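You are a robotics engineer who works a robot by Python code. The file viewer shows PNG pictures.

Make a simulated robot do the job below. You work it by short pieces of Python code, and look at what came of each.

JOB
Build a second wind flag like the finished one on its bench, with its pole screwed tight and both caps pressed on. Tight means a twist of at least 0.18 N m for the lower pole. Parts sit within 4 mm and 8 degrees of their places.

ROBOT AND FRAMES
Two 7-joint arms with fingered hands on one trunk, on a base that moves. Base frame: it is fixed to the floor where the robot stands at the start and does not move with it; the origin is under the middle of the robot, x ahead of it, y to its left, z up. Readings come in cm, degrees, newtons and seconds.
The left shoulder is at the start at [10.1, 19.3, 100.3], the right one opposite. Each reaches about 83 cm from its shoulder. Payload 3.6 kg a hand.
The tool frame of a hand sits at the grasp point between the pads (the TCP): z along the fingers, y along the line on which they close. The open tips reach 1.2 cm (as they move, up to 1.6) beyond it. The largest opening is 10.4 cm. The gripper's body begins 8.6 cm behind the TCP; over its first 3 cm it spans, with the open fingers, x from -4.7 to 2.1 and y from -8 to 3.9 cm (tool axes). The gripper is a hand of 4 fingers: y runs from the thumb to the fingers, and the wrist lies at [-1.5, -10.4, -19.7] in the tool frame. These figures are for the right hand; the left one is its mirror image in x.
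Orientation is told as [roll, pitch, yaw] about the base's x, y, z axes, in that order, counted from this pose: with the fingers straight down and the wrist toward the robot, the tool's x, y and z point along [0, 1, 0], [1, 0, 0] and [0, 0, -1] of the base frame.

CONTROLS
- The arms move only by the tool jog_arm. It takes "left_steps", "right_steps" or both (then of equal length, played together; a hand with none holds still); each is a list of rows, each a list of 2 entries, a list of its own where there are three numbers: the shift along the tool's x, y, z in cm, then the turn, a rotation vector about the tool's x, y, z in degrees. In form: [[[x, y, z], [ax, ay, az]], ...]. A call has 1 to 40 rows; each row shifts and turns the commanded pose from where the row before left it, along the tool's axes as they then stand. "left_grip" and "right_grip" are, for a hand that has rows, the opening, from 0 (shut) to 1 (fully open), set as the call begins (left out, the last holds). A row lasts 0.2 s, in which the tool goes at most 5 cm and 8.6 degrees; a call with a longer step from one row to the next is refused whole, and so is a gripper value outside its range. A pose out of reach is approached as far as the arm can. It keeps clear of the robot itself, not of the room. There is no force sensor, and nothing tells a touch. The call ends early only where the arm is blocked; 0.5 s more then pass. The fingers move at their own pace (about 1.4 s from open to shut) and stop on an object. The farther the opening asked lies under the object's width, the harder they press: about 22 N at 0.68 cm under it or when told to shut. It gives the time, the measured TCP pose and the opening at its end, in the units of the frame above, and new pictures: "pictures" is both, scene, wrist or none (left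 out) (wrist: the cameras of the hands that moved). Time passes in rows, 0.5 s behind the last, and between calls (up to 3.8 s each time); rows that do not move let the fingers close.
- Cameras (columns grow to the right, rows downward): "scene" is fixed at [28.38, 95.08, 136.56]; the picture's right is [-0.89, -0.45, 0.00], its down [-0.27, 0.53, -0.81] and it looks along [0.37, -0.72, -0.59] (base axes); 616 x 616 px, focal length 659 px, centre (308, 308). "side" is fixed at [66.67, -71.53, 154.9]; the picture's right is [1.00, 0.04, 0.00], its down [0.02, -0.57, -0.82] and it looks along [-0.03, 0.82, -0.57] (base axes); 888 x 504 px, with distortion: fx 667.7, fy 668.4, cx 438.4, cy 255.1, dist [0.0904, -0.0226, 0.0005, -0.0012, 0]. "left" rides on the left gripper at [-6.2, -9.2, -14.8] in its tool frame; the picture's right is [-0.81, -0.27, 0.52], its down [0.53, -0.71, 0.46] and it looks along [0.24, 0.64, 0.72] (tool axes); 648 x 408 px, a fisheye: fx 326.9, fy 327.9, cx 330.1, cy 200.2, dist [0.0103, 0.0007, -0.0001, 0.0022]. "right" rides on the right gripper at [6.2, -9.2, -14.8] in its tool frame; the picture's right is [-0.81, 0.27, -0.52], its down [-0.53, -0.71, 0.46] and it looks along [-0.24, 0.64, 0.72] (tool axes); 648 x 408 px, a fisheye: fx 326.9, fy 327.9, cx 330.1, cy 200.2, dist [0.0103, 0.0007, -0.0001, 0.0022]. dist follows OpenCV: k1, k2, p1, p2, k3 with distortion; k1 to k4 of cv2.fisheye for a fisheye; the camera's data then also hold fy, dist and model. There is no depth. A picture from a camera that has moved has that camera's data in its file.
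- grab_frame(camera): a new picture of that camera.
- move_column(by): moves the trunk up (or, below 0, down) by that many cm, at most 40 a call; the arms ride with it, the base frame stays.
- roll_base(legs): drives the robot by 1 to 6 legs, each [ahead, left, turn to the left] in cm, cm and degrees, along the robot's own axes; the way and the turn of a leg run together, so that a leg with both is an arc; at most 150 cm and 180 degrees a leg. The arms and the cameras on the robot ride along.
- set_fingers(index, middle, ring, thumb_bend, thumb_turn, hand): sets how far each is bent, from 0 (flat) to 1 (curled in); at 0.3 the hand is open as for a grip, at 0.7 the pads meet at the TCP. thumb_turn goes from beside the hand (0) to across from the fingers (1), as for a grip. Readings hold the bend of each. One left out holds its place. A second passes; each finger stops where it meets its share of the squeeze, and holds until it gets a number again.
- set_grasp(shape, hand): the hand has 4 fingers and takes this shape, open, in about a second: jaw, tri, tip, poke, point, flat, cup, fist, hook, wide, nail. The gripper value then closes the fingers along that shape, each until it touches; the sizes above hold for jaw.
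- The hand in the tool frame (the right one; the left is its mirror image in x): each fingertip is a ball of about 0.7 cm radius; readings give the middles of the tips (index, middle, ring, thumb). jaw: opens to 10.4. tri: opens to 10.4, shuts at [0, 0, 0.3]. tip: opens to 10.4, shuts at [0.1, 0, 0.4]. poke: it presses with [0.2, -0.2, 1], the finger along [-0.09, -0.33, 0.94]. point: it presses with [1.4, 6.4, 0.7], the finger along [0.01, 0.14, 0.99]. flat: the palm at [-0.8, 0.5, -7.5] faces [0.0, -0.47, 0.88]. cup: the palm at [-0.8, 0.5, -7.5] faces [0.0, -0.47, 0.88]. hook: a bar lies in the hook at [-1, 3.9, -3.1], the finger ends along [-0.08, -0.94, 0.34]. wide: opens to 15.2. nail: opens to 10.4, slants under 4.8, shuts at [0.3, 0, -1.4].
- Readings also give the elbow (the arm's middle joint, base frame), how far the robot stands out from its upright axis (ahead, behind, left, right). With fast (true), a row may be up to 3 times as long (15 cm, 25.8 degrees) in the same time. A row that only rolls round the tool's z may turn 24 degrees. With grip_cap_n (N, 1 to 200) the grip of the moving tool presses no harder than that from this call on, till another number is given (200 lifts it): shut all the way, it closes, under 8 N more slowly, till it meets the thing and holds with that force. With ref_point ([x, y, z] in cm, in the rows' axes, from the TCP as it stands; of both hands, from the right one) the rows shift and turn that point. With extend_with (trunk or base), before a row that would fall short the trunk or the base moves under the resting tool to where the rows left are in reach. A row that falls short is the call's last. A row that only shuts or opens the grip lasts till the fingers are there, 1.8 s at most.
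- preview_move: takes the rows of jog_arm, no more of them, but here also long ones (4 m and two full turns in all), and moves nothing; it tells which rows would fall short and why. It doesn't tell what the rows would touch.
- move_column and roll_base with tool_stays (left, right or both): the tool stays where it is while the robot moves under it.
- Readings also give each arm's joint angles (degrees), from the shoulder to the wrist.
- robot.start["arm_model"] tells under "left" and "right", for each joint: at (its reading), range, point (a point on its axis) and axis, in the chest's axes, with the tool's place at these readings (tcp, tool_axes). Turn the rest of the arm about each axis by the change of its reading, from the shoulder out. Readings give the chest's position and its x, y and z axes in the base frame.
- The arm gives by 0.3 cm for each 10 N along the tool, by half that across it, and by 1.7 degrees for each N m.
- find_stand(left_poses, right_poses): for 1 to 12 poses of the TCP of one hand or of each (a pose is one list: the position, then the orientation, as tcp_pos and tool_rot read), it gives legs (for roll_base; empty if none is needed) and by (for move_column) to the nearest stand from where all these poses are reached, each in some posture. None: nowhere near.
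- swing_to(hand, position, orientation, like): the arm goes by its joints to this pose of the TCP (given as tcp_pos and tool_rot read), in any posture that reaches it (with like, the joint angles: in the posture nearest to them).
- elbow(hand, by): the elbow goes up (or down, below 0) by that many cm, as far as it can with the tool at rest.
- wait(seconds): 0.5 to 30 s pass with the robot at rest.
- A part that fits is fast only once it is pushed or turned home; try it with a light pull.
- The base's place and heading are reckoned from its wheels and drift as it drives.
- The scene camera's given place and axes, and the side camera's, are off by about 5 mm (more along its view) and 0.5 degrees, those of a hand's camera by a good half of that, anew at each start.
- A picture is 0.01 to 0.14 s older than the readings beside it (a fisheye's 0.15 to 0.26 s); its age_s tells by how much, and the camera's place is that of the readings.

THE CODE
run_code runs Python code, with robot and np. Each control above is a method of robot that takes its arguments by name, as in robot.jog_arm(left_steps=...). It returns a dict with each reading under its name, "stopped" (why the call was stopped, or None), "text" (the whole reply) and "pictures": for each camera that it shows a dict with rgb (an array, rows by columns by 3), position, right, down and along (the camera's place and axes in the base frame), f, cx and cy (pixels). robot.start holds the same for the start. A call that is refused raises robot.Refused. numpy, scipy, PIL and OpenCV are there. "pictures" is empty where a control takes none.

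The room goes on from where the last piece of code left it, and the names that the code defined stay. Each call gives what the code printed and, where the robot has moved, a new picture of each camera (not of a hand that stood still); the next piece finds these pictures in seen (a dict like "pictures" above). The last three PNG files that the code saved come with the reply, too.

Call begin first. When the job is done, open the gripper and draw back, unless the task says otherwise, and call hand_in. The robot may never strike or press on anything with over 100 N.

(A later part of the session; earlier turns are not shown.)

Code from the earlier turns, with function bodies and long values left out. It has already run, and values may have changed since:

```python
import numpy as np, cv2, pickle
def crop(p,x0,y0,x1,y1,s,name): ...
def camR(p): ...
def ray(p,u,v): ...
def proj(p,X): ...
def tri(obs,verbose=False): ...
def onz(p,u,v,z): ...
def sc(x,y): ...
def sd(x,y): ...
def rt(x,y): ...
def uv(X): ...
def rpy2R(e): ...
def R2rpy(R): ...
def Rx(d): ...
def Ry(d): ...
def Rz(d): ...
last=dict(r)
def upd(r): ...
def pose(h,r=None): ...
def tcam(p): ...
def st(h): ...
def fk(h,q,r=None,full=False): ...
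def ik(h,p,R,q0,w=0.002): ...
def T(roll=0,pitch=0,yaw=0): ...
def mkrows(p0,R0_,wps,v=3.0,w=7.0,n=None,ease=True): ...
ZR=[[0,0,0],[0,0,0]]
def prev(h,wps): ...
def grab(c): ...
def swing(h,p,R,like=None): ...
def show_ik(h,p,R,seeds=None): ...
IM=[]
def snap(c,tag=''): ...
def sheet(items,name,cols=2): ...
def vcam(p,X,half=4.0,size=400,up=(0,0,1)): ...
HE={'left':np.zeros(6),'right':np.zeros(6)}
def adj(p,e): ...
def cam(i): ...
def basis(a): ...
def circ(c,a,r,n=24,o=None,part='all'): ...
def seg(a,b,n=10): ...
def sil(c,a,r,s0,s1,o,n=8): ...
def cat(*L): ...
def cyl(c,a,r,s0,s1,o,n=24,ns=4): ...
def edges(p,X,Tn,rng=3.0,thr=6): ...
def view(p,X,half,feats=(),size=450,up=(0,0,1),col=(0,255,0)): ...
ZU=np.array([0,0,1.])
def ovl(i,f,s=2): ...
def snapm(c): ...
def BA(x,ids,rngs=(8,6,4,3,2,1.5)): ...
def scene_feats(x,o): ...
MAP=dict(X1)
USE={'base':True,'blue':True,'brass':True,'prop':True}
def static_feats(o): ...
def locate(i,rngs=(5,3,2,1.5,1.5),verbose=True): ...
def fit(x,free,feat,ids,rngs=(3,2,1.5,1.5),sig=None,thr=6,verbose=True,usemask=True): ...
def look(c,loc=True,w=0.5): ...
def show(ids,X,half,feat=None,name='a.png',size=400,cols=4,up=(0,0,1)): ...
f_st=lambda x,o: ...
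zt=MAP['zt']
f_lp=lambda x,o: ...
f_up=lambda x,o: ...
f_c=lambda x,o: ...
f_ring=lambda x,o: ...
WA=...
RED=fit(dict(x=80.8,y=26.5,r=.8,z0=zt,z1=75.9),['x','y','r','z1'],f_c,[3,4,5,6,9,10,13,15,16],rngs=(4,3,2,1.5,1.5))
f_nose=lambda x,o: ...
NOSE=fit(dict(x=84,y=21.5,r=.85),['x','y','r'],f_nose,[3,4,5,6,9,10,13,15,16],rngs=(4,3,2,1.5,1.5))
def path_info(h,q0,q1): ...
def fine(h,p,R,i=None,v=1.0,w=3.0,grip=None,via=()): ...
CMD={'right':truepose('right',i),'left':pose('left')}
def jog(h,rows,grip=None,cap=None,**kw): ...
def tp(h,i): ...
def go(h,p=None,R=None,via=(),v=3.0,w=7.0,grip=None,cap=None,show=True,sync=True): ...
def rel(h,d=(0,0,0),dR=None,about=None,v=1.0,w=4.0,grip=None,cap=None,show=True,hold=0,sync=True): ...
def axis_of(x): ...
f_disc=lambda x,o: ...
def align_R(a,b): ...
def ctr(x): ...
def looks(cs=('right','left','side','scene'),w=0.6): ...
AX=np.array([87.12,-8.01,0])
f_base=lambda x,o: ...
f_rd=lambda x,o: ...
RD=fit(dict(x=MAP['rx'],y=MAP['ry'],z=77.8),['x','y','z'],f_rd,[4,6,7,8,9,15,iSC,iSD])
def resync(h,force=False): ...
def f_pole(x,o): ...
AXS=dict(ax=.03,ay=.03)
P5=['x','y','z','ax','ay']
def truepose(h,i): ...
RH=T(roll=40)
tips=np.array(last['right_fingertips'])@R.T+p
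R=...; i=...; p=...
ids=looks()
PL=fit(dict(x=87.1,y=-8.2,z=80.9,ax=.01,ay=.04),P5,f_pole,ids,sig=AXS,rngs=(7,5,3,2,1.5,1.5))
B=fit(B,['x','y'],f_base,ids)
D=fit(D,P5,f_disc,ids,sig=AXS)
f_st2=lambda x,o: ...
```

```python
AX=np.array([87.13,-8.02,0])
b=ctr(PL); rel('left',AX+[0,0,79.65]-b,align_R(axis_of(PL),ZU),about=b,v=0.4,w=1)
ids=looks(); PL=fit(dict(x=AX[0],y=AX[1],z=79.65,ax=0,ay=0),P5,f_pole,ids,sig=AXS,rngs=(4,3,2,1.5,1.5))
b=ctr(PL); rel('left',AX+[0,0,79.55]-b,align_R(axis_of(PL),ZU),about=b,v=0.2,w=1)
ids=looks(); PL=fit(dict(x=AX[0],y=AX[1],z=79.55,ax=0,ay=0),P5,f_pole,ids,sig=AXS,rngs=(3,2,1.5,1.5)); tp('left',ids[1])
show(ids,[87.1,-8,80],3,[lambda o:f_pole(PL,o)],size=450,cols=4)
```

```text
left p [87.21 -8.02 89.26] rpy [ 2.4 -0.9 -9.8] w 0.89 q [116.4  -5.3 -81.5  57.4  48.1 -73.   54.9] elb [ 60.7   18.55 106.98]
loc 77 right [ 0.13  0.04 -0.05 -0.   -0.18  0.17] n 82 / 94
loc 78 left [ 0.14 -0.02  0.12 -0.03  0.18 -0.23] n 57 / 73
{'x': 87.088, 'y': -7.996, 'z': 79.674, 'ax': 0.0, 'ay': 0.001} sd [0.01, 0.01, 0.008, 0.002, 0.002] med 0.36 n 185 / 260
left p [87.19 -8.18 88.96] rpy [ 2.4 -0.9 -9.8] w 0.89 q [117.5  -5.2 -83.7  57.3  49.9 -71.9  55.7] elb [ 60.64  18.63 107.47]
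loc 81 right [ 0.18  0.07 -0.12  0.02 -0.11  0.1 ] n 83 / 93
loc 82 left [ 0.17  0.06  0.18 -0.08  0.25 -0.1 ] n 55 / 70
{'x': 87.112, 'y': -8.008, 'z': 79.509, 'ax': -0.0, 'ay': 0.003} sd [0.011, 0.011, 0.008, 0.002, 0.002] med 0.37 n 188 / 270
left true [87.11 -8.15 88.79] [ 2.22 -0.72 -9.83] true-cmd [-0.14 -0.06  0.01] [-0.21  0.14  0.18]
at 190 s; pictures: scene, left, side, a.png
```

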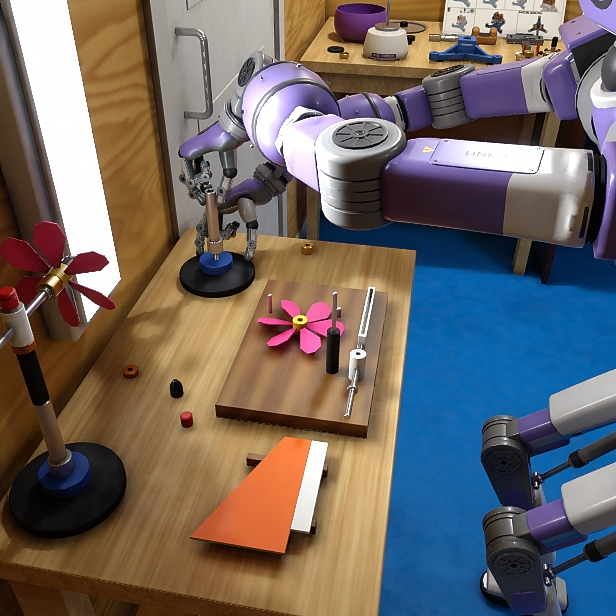

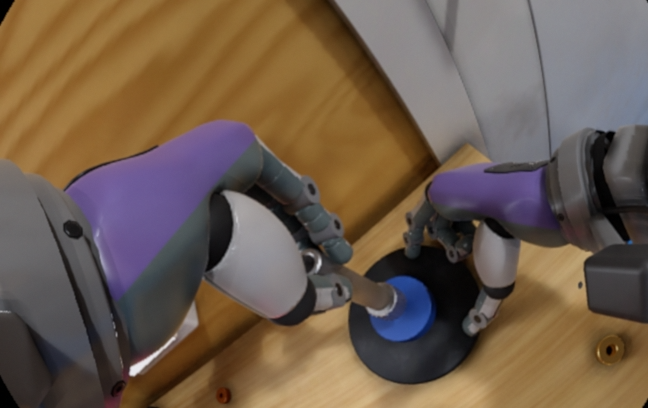

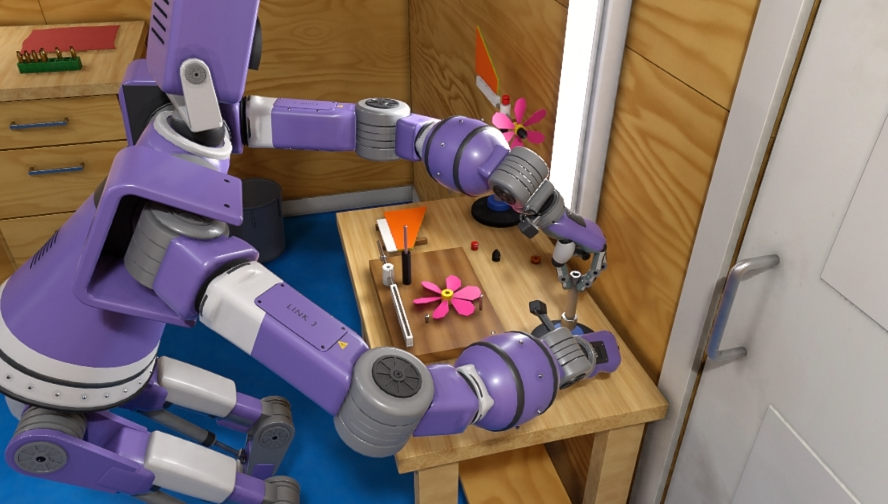

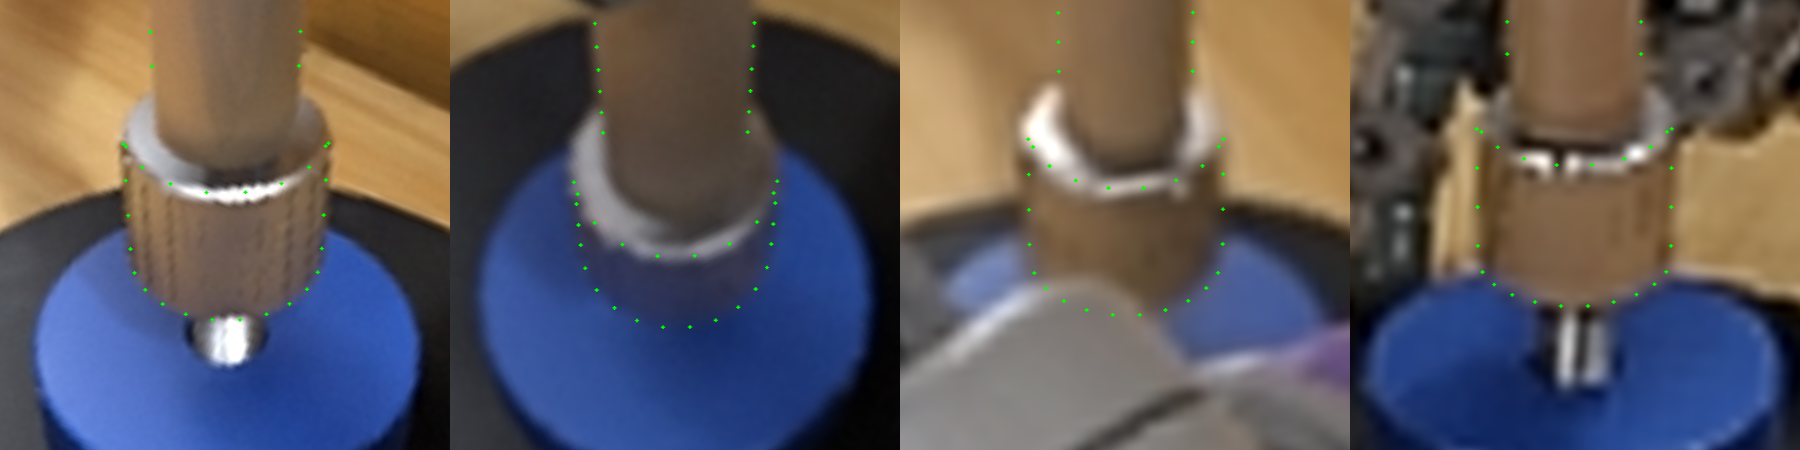

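```python
rel('left',[0.02,-0.01,0],show=False)
for k in range(6):
    z0=PL['z']; rel('left',[0,0,-0.3],v=0.1,show=False)
    upd(robot.wait(seconds=0.6)); ids=[snapm(c) for c in ('right','left','side','scene')]
    for j in ids: locate(j,verbose=False)
    PL=fit(dict(PL,z=z0-0.2),P5,f_pole,ids,sig=AXS,rngs=(4,3,2,1.5,1.5)); tp('left',ids[1])
    if z0-PL['z']<0.18: break
show(ids,[87.1,-8,79.5],3,[lambda o:f_pole(PL,o)],size=450,cols=4)
```

```text
{'x': 87.212, 'y': -8.027, 'z': 79.112, 'ax': -0.001, 'ay': 0.006} sd [0.011, 0.01, 0.008, 0.002, 0.002] med 0.37 n 175 / 265
left true [87.16 -8.14 88.43] [  2.2   -0.76 -10.01] true-cmd [-0.1  -0.04 -0.05] [-0.23  0.11  0.  ]
{'x': 87.206, 'y': -8.024, 'z': 78.882, 'ax': -0.003, 'ay': 0.001} sd [0.011, 0.01, 0.007, 0.002, 0.002] med 0.26 n 183 / 261
left true [87.2  -8.17 88.12] [ 2.32 -0.76 -9.83] true-cmd [-0.07 -0.07 -0.06] [-0.11  0.09  0.19]
{'x': 87.183, 'y': -7.998, 'z': 78.468, 'ax': 0.002, 'ay': -0.002} sd [0.011, 0.01, 0.008, 0.002, 0.002] med 0.35 n 188 / 261
left true [87.12 -8.17 87.77] [  2.26  -0.75 -10.04] true-cmd [-0.15 -0.07 -0.1 ] [-0.17  0.1  -0.02]
{'x': 87.302, 'y': -7.984, 'z': 78.394, 'ax': 0.006, 'ay': 0.001} sd [0.014, 0.015, 0.008, 0.002, 0.002] med 0.37 n 159 / 236
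left true [87.3  -7.83 87.82] [ 2.43 -0.91 -9.75] true-cmd [0.03 0.27 0.25] [-0.03 -0.08  0.26]
at 198 s; pictures: scene, right, left, side, a.png
```

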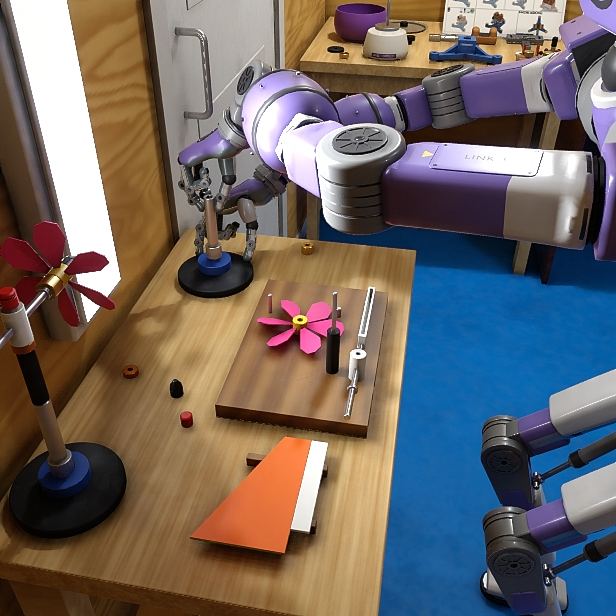

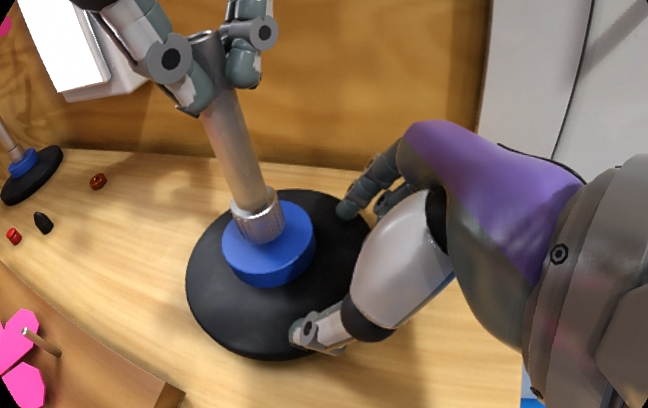

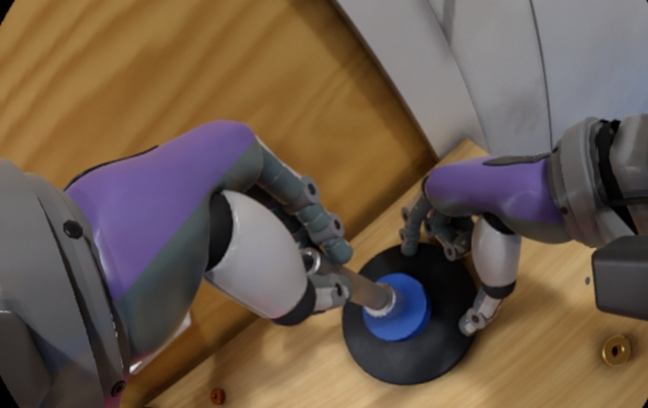

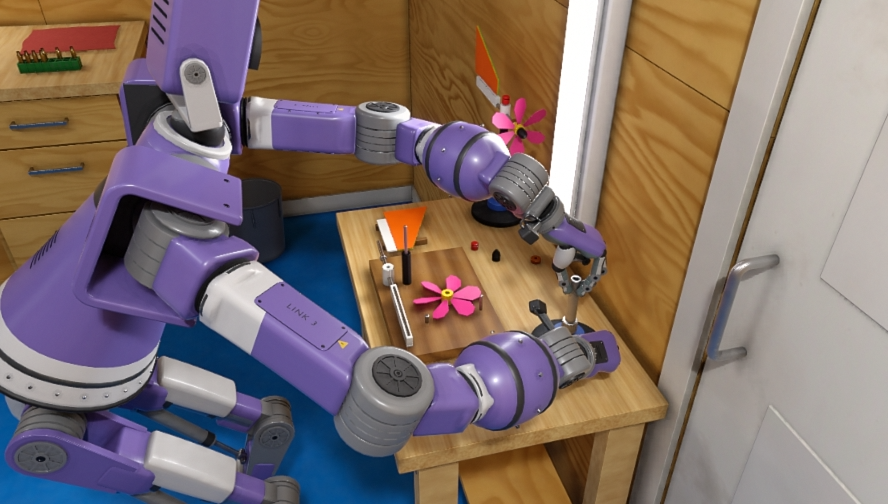

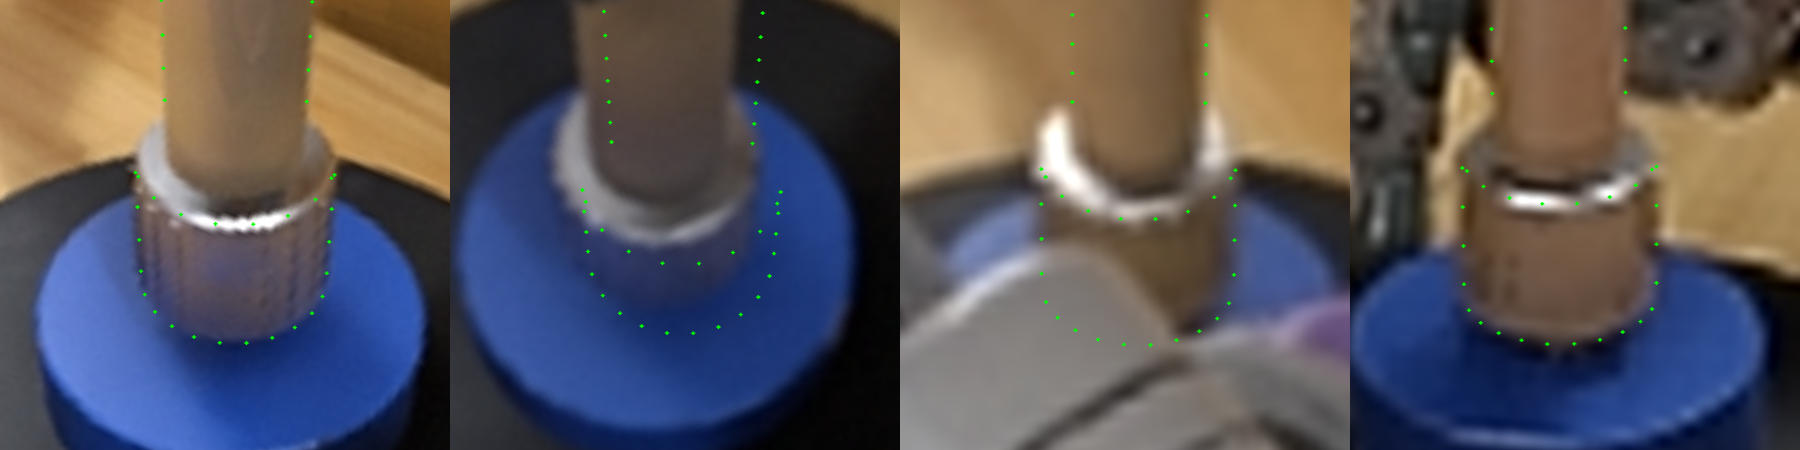

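```python
USE['base']=False
for j in ids: locate(j)
B=fit(B,['x','y'],f_base,ids[2:],rngs=(4,3,2,1.5)); B=fit(B,['x','y'],f_base,ids,rngs=(4,3,2,1.5))
D=fit(dict(D,x=B['x'],y=B['y']),P5,f_disc,ids,sig=AXS,rngs=(4,3,2,1.5))
PL=fit(dict(PL,x=B['x'],y=B['y']),P5,f_pole,ids,sig=AXS,rngs=(4,3,2,1.5,1.5))
tp('right',ids[0]); tp('left',ids[1]); st('left'); st('right'); print(last['left_fingertips'],last['right_fingertips'],last['chest position'])
show(ids,[87.1,-8,80],8,[lambda o:f_pole(PL,o),lambda o:f_base(B,o),lambda o:f_disc(D,o)],size=600,cols=2)
```

```text
loc 97 right [-0.02  0.01 -0.09 -0.03  0.01  0.13] n 43 / 51
loc 98 left [ 0.   -0.   -0.04  0.06  0.09  0.06] n 13 / 28
loc 99 side [-0.04  0.02  0.04 -0.    0.01 -0.07] n 149 / 181
loc 100 scene [-0.01  0.01 -0.02  0.01  0.04  0.  ] n 184 / 209
{'x': 87.347, 'y': -7.872} sd [0.021, 0.021] med 0.24 n 82 / 108
{'x': 87.427, 'y': -7.718} sd [0.008, 0.011] med 0.49 n 109 / 185
{'x': 87.45, 'y': -7.703, 'z': 77.835, 'ax': -0.014, 'ay': -0.013} sd [0.009, 0.008, 0.014, 0.005, 0.005] med 0.37 n 174 / 257
{'x': 87.45, 'y': -7.749, 'z': 78.521, 'ax': -0.012, 'ay': -0.007} sd [0.012, 0.011, 0.008, 0.002, 0.002] med 0.39 n 171 / 263
right true [ 87.09 -11.55  76.78] [40.12 -0.96  0.67] true-cmd [-0.03 -0.1   0.6 ] [-0.04 -0.73  0.29]
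left true [87.33 -7.95 87.85] [ 2.33 -0.99 -9.98] true-cmd [0.07 0.15 0.27] [-0.15 -0.14  0.03]
left p [87.34 -7.97 87.94] rpy [ 2.4 -1.  -9.8] w 0.89 q [116.4  -5.4 -84.   56.5  49.  -70.7  55.7] elb [ 60.74  18.39 107.02]
right p [ 87.16 -11.52  76.47] rpy [40.2 -1.   0.7] w 7.06 q [ 93.3  46.8 -78.4  72.7 102.3 -25.1  18.5] elb [ 50.77 -34.96  98.8 ]
[[-0.9, 0.59, 0.3], [0.75, 1.2, 0.35], [2.51, -0.38, -6.48], [-0.02, -1.31, 0.17]] [[-0.01, 4.28, 0.38], [-0.87, -0.25, -4.68], [-2.48, -0.69, -5.52], [0.0, -4.29, 0.24]] [25.5, 12.83, 111.08]
at 198 s; pictures: a.png
```

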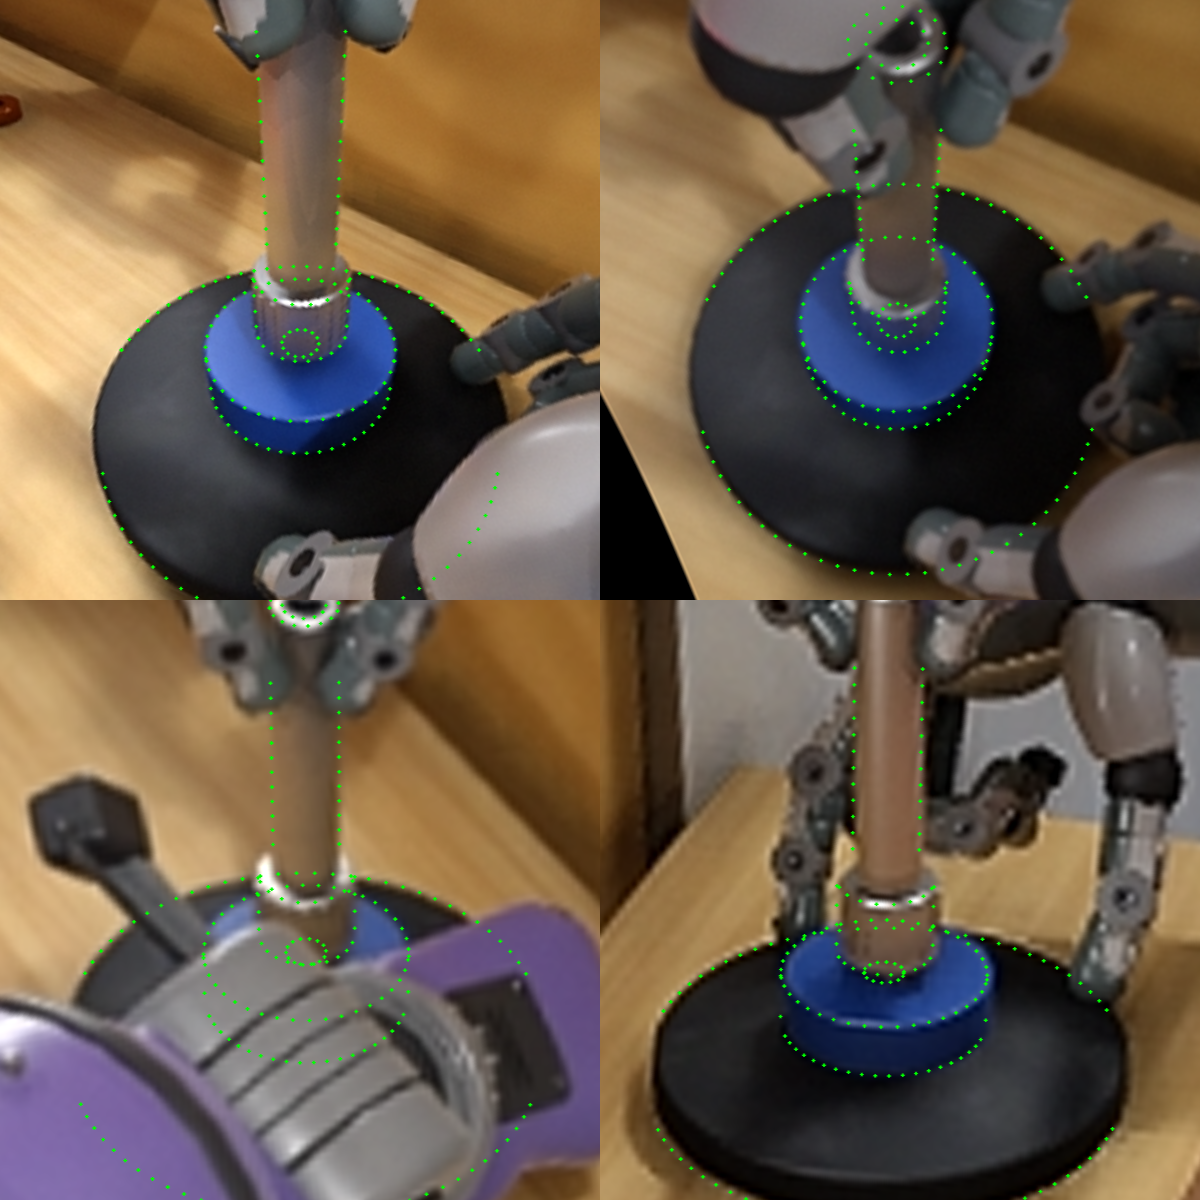

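```python
for j in (73,85,89,93,97): print(j,IM[j]['cam'],IM[j]['hands']['right'][0],R2rpy(IM[j]['hands']['right'][1]),truepose('right',j)[0],R2rpy(truepose('right',j)[1]),'| L',IM[j]['hands']['left'][0])
def raw(j,box,s): return np.array(crop(IM[j],*box,s,'tmp.png'))
sheet([raw(96,(160,150,290,310),5),raw(100,(160,150,290,310),5)],'a.png')
sheet([raw(93,(0,60,420,408),2),raw(97,(0,60,420,408),2)],'b.png')
import os; os.remove('tmp.png')
```

```text
73 right [ 87.09 -11.59  76.5 ] [40.  -0.9  0.9] [ 87.1  -11.61  76.63] [40.22 -0.72  0.87] | L [87.15 -8.07 90.39]
85 right [ 87.07 -11.61  76.66] [40.  -1.   0.8] [ 87.04 -11.73  76.66] [40.17 -1.05  0.72] | L [87.25 -8.05 88.48]
89 right [ 87.08 -11.61  76.67] [40.  -1.   0.8] [ 87.06 -11.74  76.68] [40.19 -1.04  0.67] | L [87.29 -8.13 88.31]
93 right [ 87.12 -11.64  76.6 ] [40.  -1.   0.8] [ 86.99 -11.74  76.65] [40.27 -0.82  0.56] | L [87.27 -7.95 87.84]
97 right [ 87.16 -11.52  76.47] [40.2 -1.   0.7] [ 87.09 -11.55  76.78] [40.12 -0.96  0.67] | L [87.34 -7.97 87.94]
at 198 s; pictures: a.png, b.png
```

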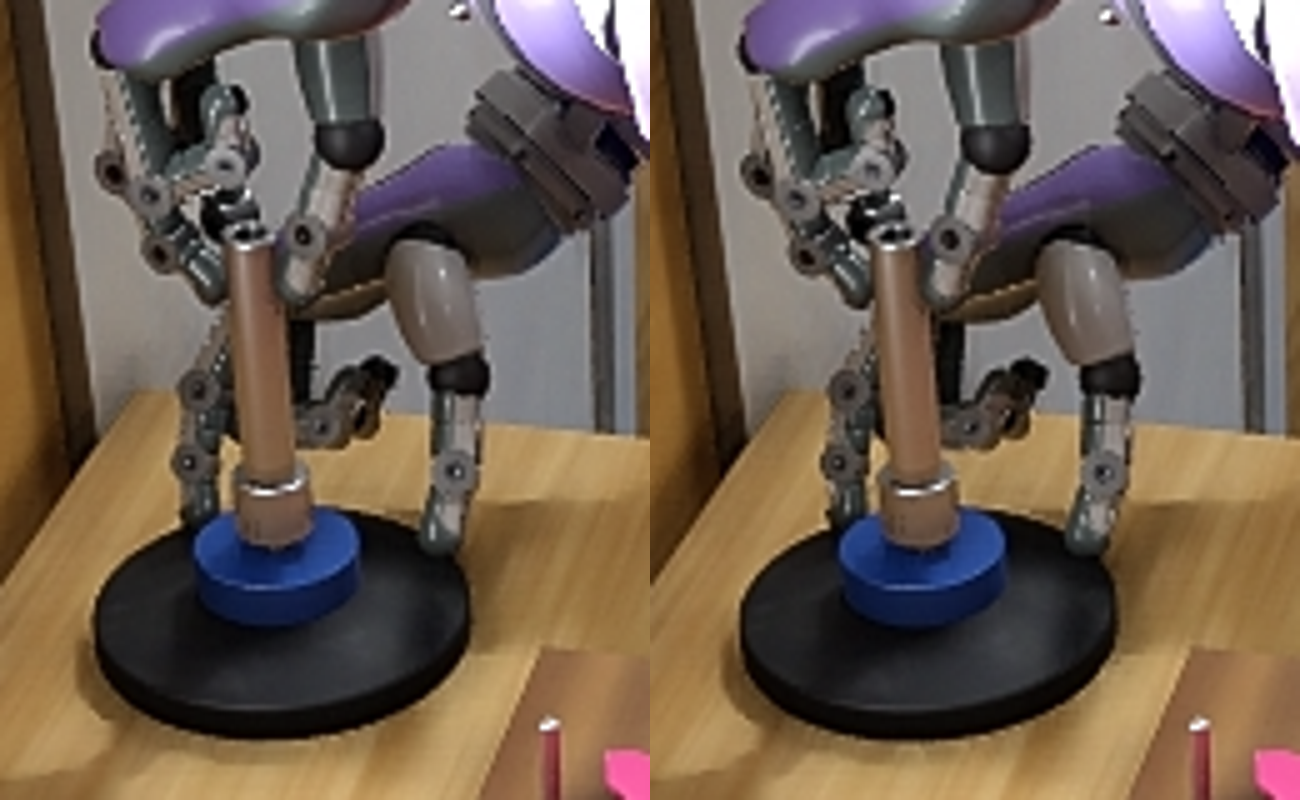

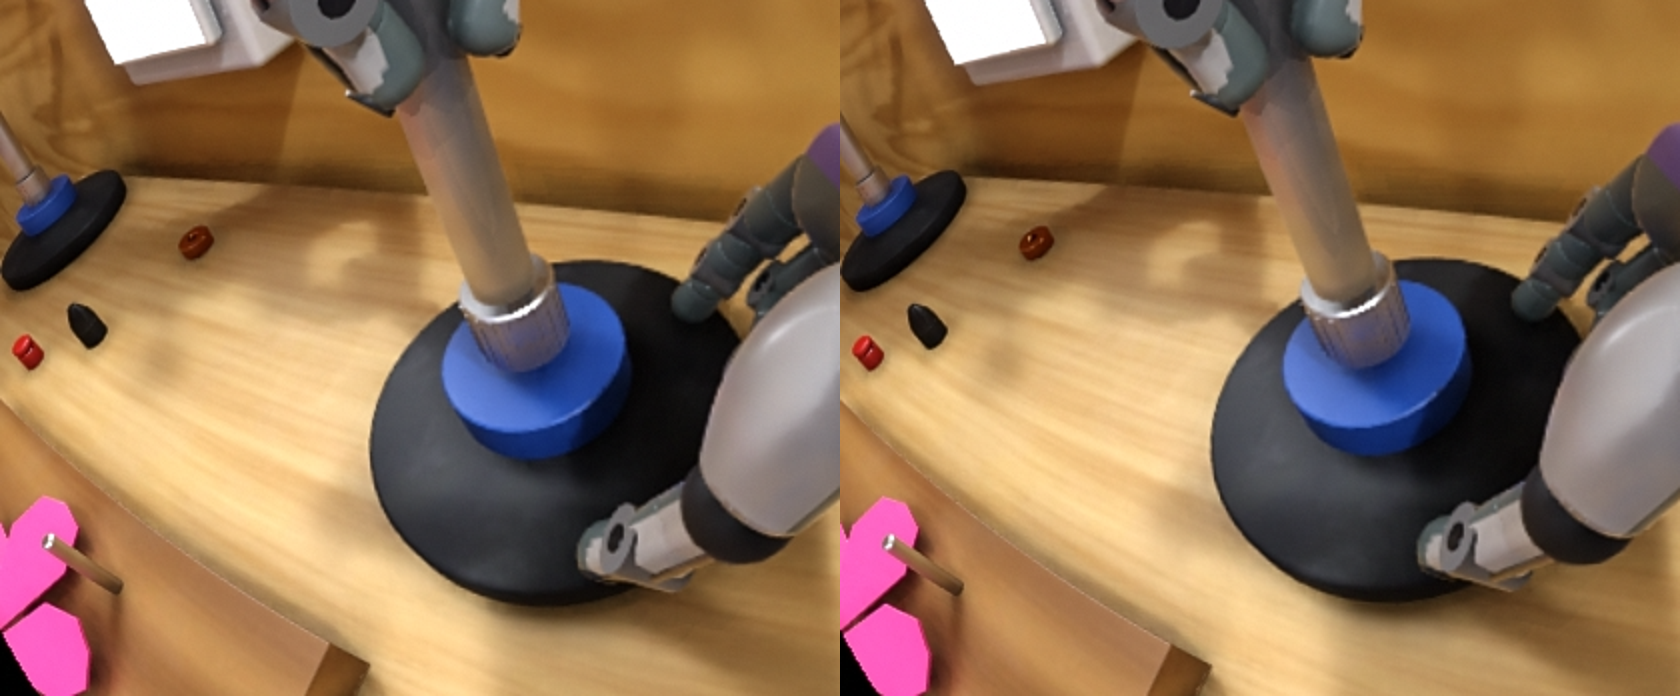

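```python
EXTRA={'wa':lambda o:cyl([WA['x'],WA['y'],0],ZU,WA['r'],zt,WA['z1'],o,14,1),'red':lambda o:cyl([RED['x'],RED['y'],0],ZU,RED['r'],zt,RED['z1'],o,12,3),'nose':lambda o:f_nose(NOSE,o),'refblue':lambda o:f_rd(RD,o)}
_sf=static_feats
def static_feats(o): return cat(_sf(o),*[f(o) for f in EXTRA.values()])
def jfit(x,free,feat,ids,rngs=(4,3,2,1.5,1.5),sig=None,thr=6,verbose=True):
    "object and hand-camera poses together"
    x=dict(x); n=len(free); v=np.r_[[x[k] for k in free],np.concatenate([IM[i].get('e',np.zeros(6)) for i in ids])]; v0=np.r_[v[:n],np.zeros(6*len(ids))]
    sg=np.r_[[(sig or {}).get(k,.5) for k in free],np.concatenate([[.1,.1,.1,.2,.2,.2] if IM[i]['cam'] in('left','right') else [.02,.02,.02,.02,.02,.02] for i in ids])]
    P0=[adj(IM[i],HE[IM[i]['cam']]) for i in ids]; mk=lambda v:{**x,**dict(zip(free,v[:n]))}
    for rng in rngs:
        R_=[];J_=[]
        for j,p0 in enumerate(P0):
            sl=slice(n+6*j,n+6*j+6); p=adj(p0,v[sl]); o=p['position']; Sx=static_feats(o); X,Tn=cat(feat(mk(v),o),Sx); t,nn,ok=edges(p,X,Tn,rng,thr)
            f=lambda p,X:((np.atleast_2d(proj(p,X[ok]))-t[ok])*nn[ok]).sum(1)
            r0=f(p,X); J=np.zeros((len(r0),len(v)))
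            for k in range(n):
                w=v.copy(); w[k]+=1e-4; J[:,k]=(f(p,np.vstack([feat(mk(w),o)[0],Sx[0]]))-r0)/1e-4
            for k in range(6): J[:,n+6*j+k]=(f(adj(p0,v[sl]+1e-3*np.eye(6)[k]),X)-r0)/1e-3
            R_.append(r0); J_.append(J)
        r0=np.concatenate(R_); J=np.vstack(J_); vs=v.copy()
        for it in range(6):
            r=r0+J@(v-vs); s=max(rng/5,.35); W=1/(1+(r/s)**2)/max(s,.5)**2
            H=np.diag(1/sg**2)+J.T@(J*W[:,None]); v=v-np.linalg.solve(H,(v-v0)/sg**2+J.T@(W*r))
    for j,i in enumerate(ids): IM[i]['e']=v[n+6*j:n+6*j+6].copy()
    if verbose: print({k:round(float(a),3) for k,a in zip(free,v)},'sd',np.sqrt(np.diag(np.linalg.inv(H)))[:n].max().round(3),'med',np.median(np.abs(r)).round(2),'n',int((np.abs(r)<.6).sum()),'/',len(r))
    return mk(v)
def f_asm(x,o):
    d=dict(x=x['bx']+x['dx'],y=x['by']+x['dy'],z=77.82,ax=0,ay=0)
    return cat(f_base(dict(x=x['bx'],y=x['by']),o),cyl(ctr(d),ZU,MAP['lR'],-MAP['lh'],0,o,40,2),f_pole(x,o))
AS=dict(PL,bx=87.35,by=-7.85,dx=0,dy=0,x=87.37,y=-7.85,ax=0,ay=0); PA=P5+['bx','by','dx','dy']; SA=dict(AXS,dx=.05,dy=.05)
AS=jfit(AS,PA,f_asm,ids,sig=SA); tp('left',ids[1]); tp('right',ids[0])
def shots(cs=('right','left','side','scene'),w=0.6):
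    upd(robot.wait(seconds=w)); return [snapm(c) for c in cs]
def turn(h,deg,c,dz=0,step=4):
    p,R=CMD[h]; n=int(np.ceil(abs(deg)/step)); c=np.array(c,float)
    wps=[(c+Rz(deg*k/n)@(p-c)+[0,0,dz*k/n],Rz(deg*k/n)@R) for k in range(1,n+1)]
    r=jog(h,mkrows(p,R,wps,n=1)); resync(h); return r
c=CMD['left'][0]+[0.05,0.16,0]
rel('left',[0,0,0.1],show=False); turn('left',-25,c,-0.04)
ids=shots(); AS=jfit(AS,PA,f_asm,ids,sig=SA); tp('left',ids[1]); tp('right',ids[0]); st('left')
show(ids,[87.1,-8,80],5,[lambda o:f_asm(AS,o)],size=450,cols=4)
```

```text
{'x': 87.374, 'y': -7.872, 'z': 78.462, 'ax': -0.003, 'ay': -0.002, 'bx': 87.351, 'by': -7.819, 'dx': 0.026, 'dy': 0.01} sd 0.016 med 0.23 n 1225 / 1493
left true [87.31 -8.09 87.69] [  2.31  -0.75 -10.01] true-cmd [0.05 0.01 0.12] [-0.12  0.1   0.01]
right true [ 87.05 -11.62  76.72] [40.23 -0.85  0.6 ] true-cmd [-0.06 -0.17  0.54] [ 0.07 -0.62  0.23]
{'x': 87.325, 'y': -7.839, 'z': 78.452, 'ax': 0.004, 'ay': -0.002, 'bx': 87.36, 'by': -7.785, 'dx': 0.019, 'dy': 0.025} sd 0.017 med 0.24 n 1202 / 1477
left true [87.27 -8.05 87.63] [  2.71  -0.61 -34.7 ] true-cmd [ 0.07  0.01 -0.01] [0.34 0.03 0.32]
right true [ 87.29 -11.63  76.77] [40.44 -0.87 -0.02] true-cmd [ 0.18 -0.19  0.59] [ 0.28 -0.64 -0.39]
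left p [87.22 -7.78 87.87] rpy [  2.8  -0.9 -34.8] w 0.94 q [115.8   0.2 -82.   58.9  61.1 -59.8  26.9] elb [ 61.12  21.38 105.97]
at 200 s; pictures: scene, right, left, side, a.png
```

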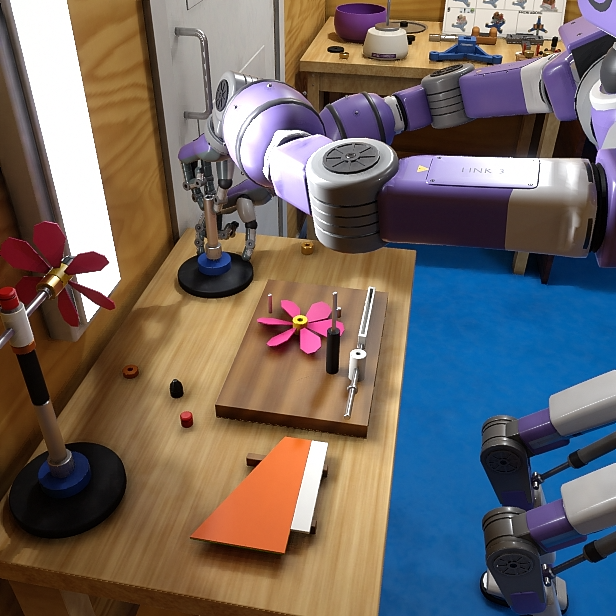

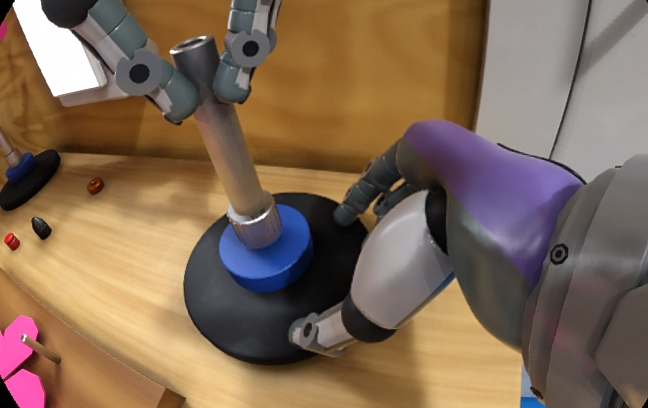

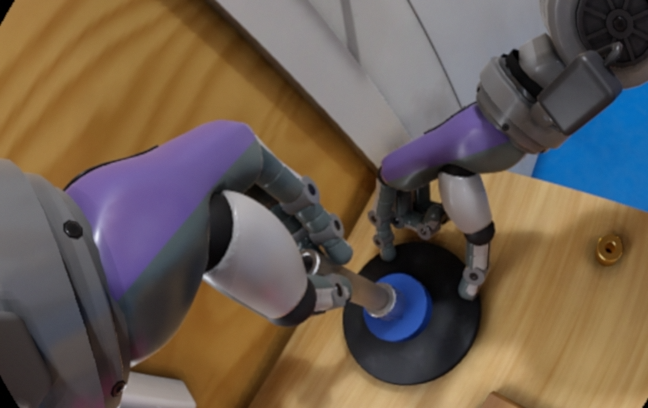

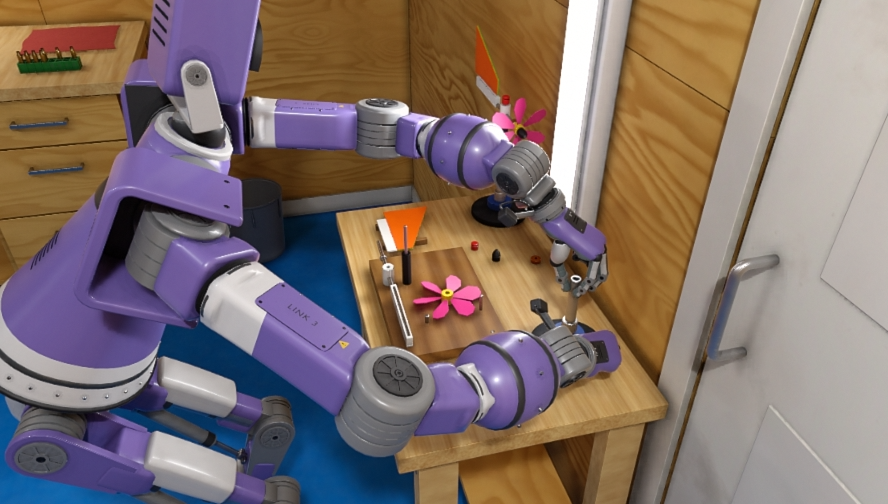

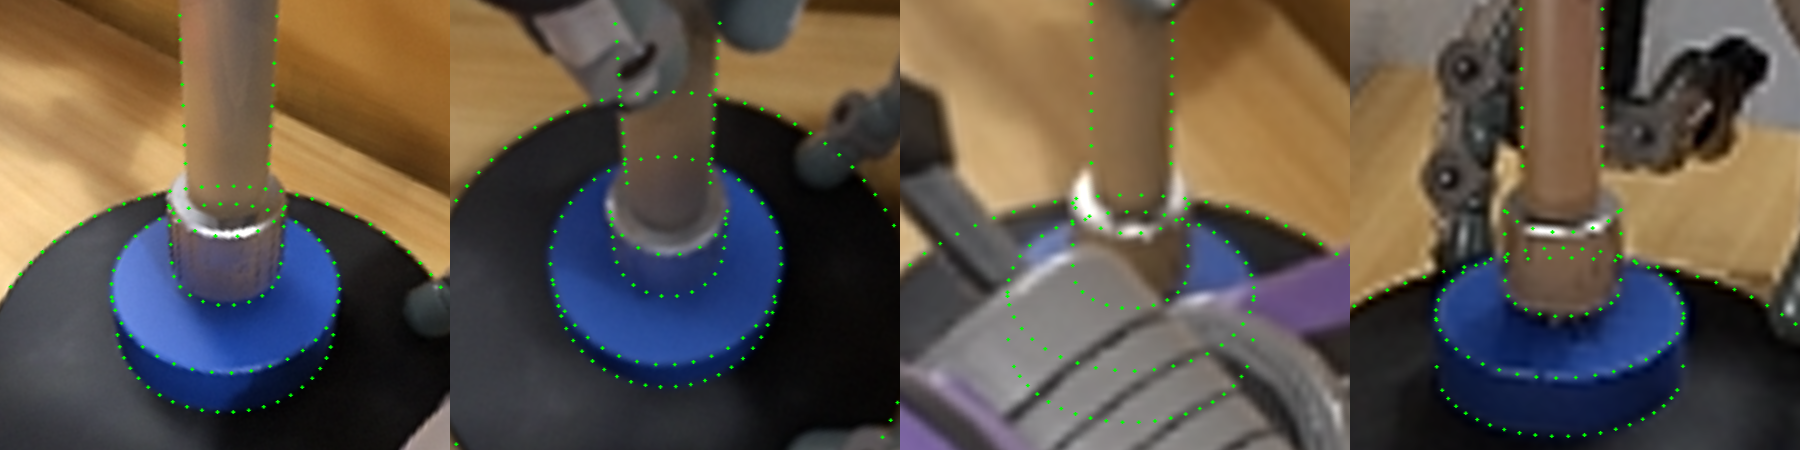

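```python
rel('left',[0,0,-0.1],show=False); turn('left',-35,c,-0.04)
ids=shots(); AS=jfit(AS,PA,f_asm,ids,sig=SA); tp('left',ids[1]); tp('right',ids[0]); st('left')
show(ids,[87.3,-7.8,80],3,[],size=450,cols=4)
```

```text
{'x': 87.442, 'y': -7.842, 'z': 78.454, 'ax': -0.0, 'ay': -0.003, 'bx': 87.424, 'by': -7.82, 'dx': 0.025, 'dy': 0.041} sd 0.017 med 0.24 n 1207 / 1499
left true [87.26 -8.03 87.64] [  2.23  -0.81 -69.73] true-cmd [ 0.11 -0.06  0.15] [-0.06  0.21  0.29]
right true [ 87.26 -11.63  76.69] [40.36 -0.08  0.1 ] true-cmd [ 0.15 -0.19  0.51] [ 0.19  0.15 -0.28]
left p [87.23 -7.79 87.86] rpy [  2.3  -0.9 -69.7] w 1.01 q [114.1  -3.7 -73.9  39.6  89.4 -59.9 -33.1] elb [ 60.97  19.48 106.53]
at 204 s; pictures: scene, left, side, a.png
```

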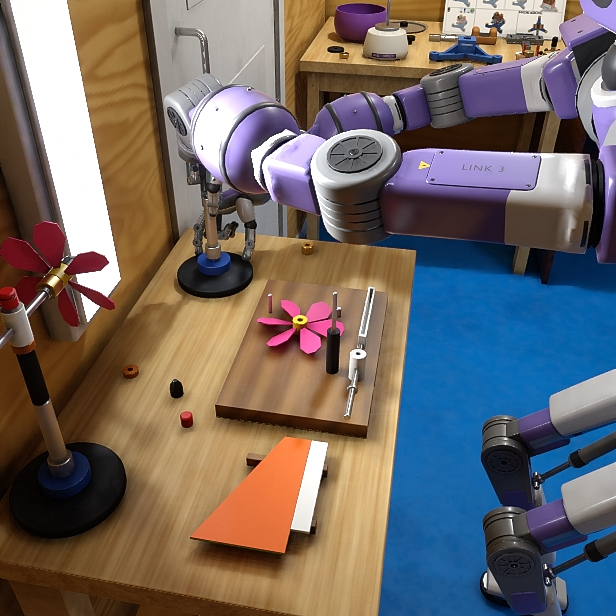

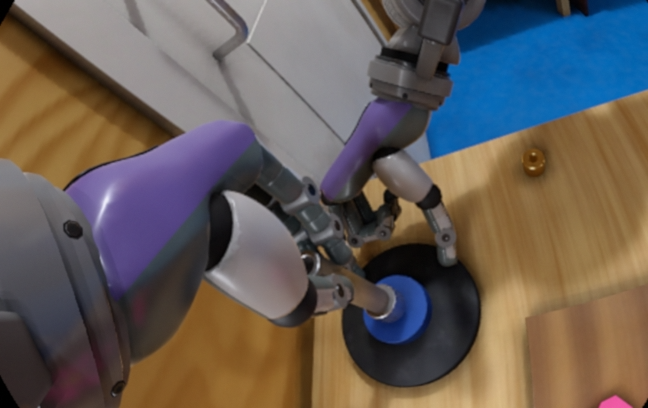

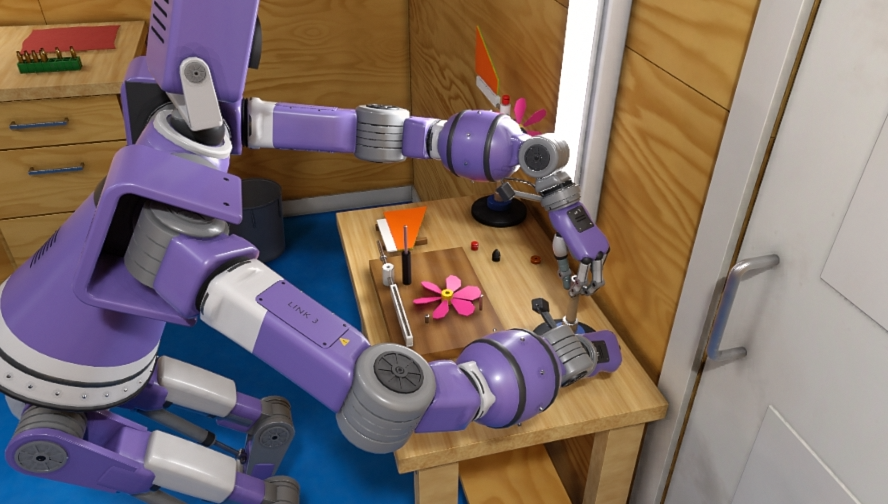

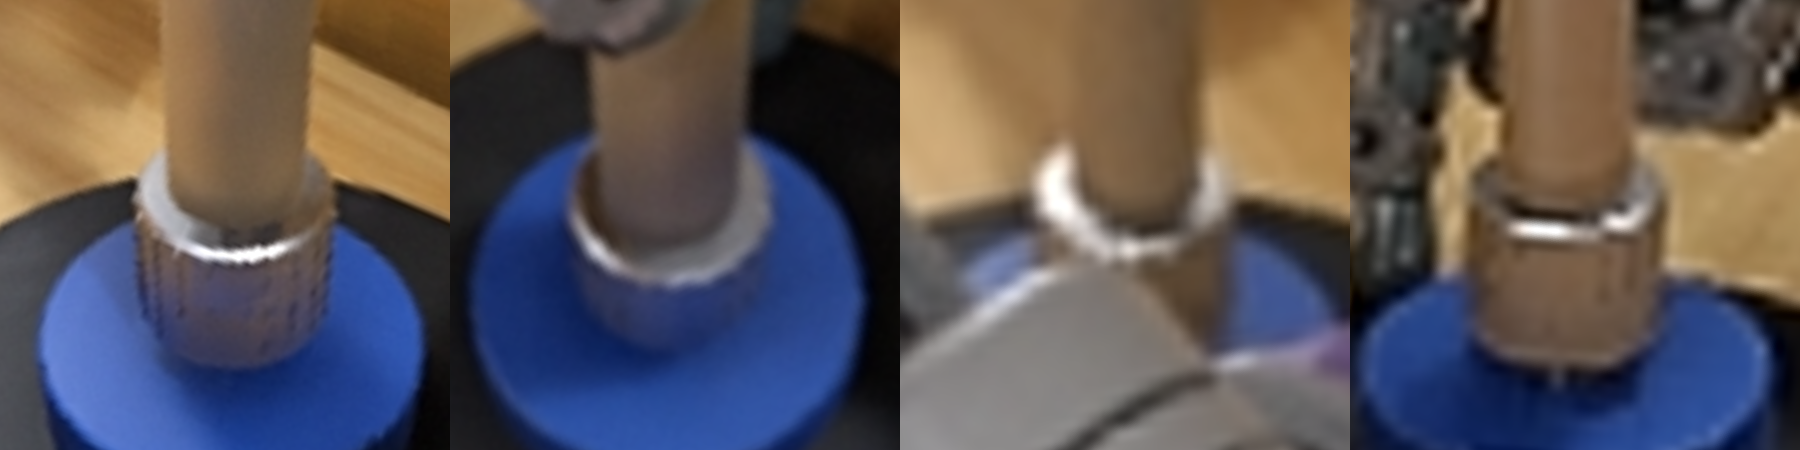

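```python
p,R=truepose('left',ids[1])
rel('left',[0,0,0.12],show=False,grip=0.3,hold=4)
ids=shots(); AS=jfit(AS,PA,f_asm,ids,sig=SA); CMD['left']=tp('left',ids[1]); print(last['left_fingertips'])
def pole_xy(z): return ctr(AS)+axis_of(AS)*(z-AS['z'])
def back(yaw,z):
    c=pole_xy(z); y0=R2rpy(CMD['left'][1])[2]
    go('left',c,T(yaw=y0),v=0.3,w=1.5,show=False); turn('left',yaw-y0,c,0,7); return c
c=back(12,87.6); ids=shots(); AS=jfit(AS,PA,f_asm,ids,sig=SA); p,R=tp('left',ids[1]); st('left')
```

```text
{'x': 87.465, 'y': -7.811, 'z': 78.44, 'ax': -0.002, 'ay': -0.005, 'bx': 87.447, 'by': -7.794, 'dx': 0.03, 'dy': 0.037} sd 0.016 med 0.25 n 1209 / 1500
left true [87.29 -8.12 87.57] [  2.37  -0.89 -69.7 ] true-cmd [ 0.14 -0.15 -0.05] [-0.09  0.05  0.32]
[[-0.84, 2.22, 0.37], [0.92, 2.25, 0.41], [2.48, -0.66, -5.61], [0.03, -2.47, 0.28]]
{'x': 87.499, 'y': -7.817, 'z': 78.434, 'ax': -0.008, 'ay': -0.006, 'bx': 87.457, 'by': -7.768, 'dx': 0.031, 'dy': 0.017} sd 0.018 med 0.24 n 1232 / 1507
left true [87.17 -7.73 87.64] [ 0.33  0.25 11.58] true-cmd [-0.28  0.12  0.04] [ 0.27  0.31 -0.42]
left p [87.32 -7.72 87.79] rpy [ 0.4  0.  11.7] w 3.0 q [121.9 -11.8 -94.2  48.2  56.  -76.5  77. ] elb [ 59.85  14.84 109.1 ]
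at 211 s; pictures: scene, left, side
```

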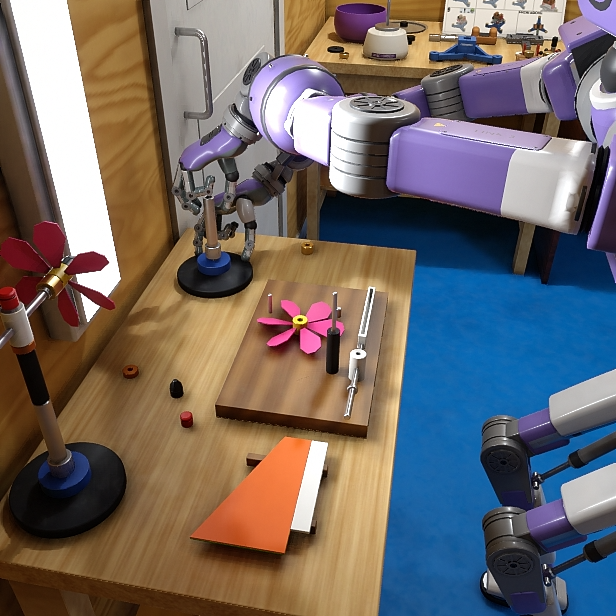

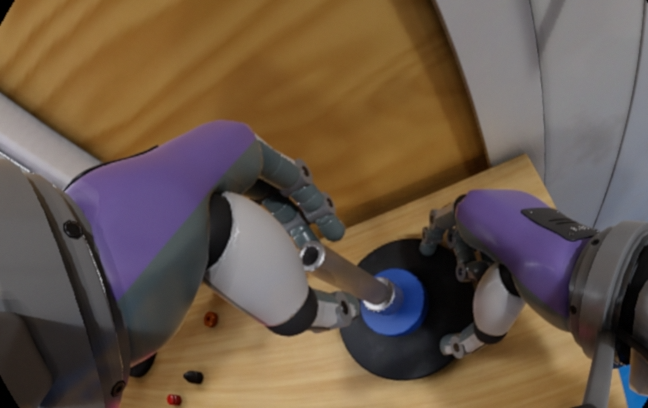

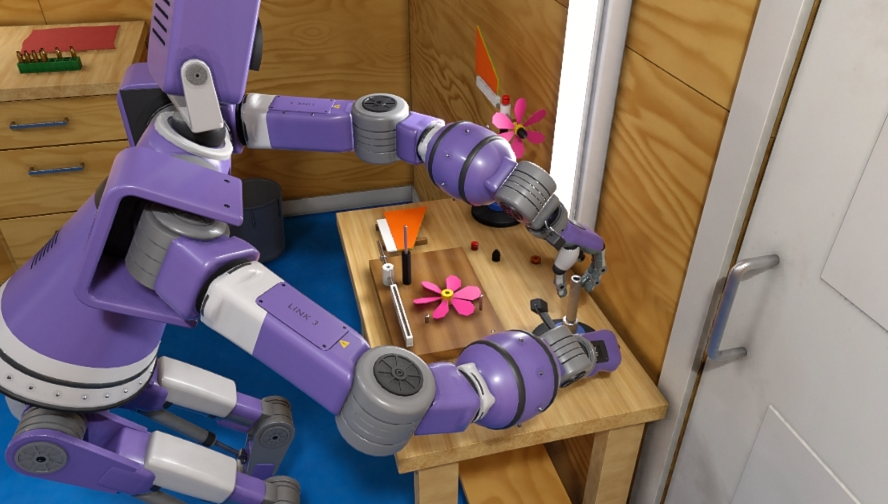

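```python
def stroke(deg=-80,cap=12,push=0.15,dz=-0.05,z=None):
    global AS,ids
    p,R=truepose('left',ids[1]); c=pole_xy(p[2]); d=c-p; d[2]=0
    rel('left',d*0.7,v=0.2,show=False)
    jog('left',[ZR],grip=0.0,cap=cap); r=jog('left',[ZR]*3); print('grip',r['left_gripper_width'],r['left_fingertips'])
    rel('left',[0,0,-push],v=0.1,show=False)
    turn('left',deg,pole_xy(p[2]),dz)
    ids=shots(); AS=jfit(AS,PA,f_asm,ids,sig=SA); tp('left',ids[1]); tp('right',ids[0]); print(last['left_fingertips'])
stroke()
show(ids,[87.3,-7.8,83],7,[lambda o:f_asm(AS,o)],size=450,cols=4)
```

```text
grip 0.73 [[-0.91, 0.84, 0.38], [0.85, 1.35, 0.44], [2.51, -0.54, -6.6], [-0.16, -1.36, 0.28]]
  !! off command left [-0.13  0.54  0.27] [ 0.35 -0.07 -0.2 ]
{'x': 87.638, 'y': -7.829, 'z': 78.435, 'ax': 0.001, 'ay': -0.007, 'bx': 87.615, 'by': -7.822, 'dx': 0.022, 'dy': 0.042} sd 0.017 med 0.25 n 1175 / 1491
left true [87.4  -7.8  87.47] [  0.18   0.42 -68.28] true-cmd [0.01 0.28 0.07] [ 0.46 -0.01 -0.28]
right true [ 87.34 -11.61  76.71] [40.42 -0.59 -0.07] true-cmd [ 0.23 -0.16  0.53] [ 0.26 -0.36 -0.44]
[[-0.84, 0.65, 0.22], [1.02, 1.22, 0.44], [2.51, -0.4, -6.46], [0.04, -1.34, 0.32]]
at 220 s; pictures: scene, left, side, a.png
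```

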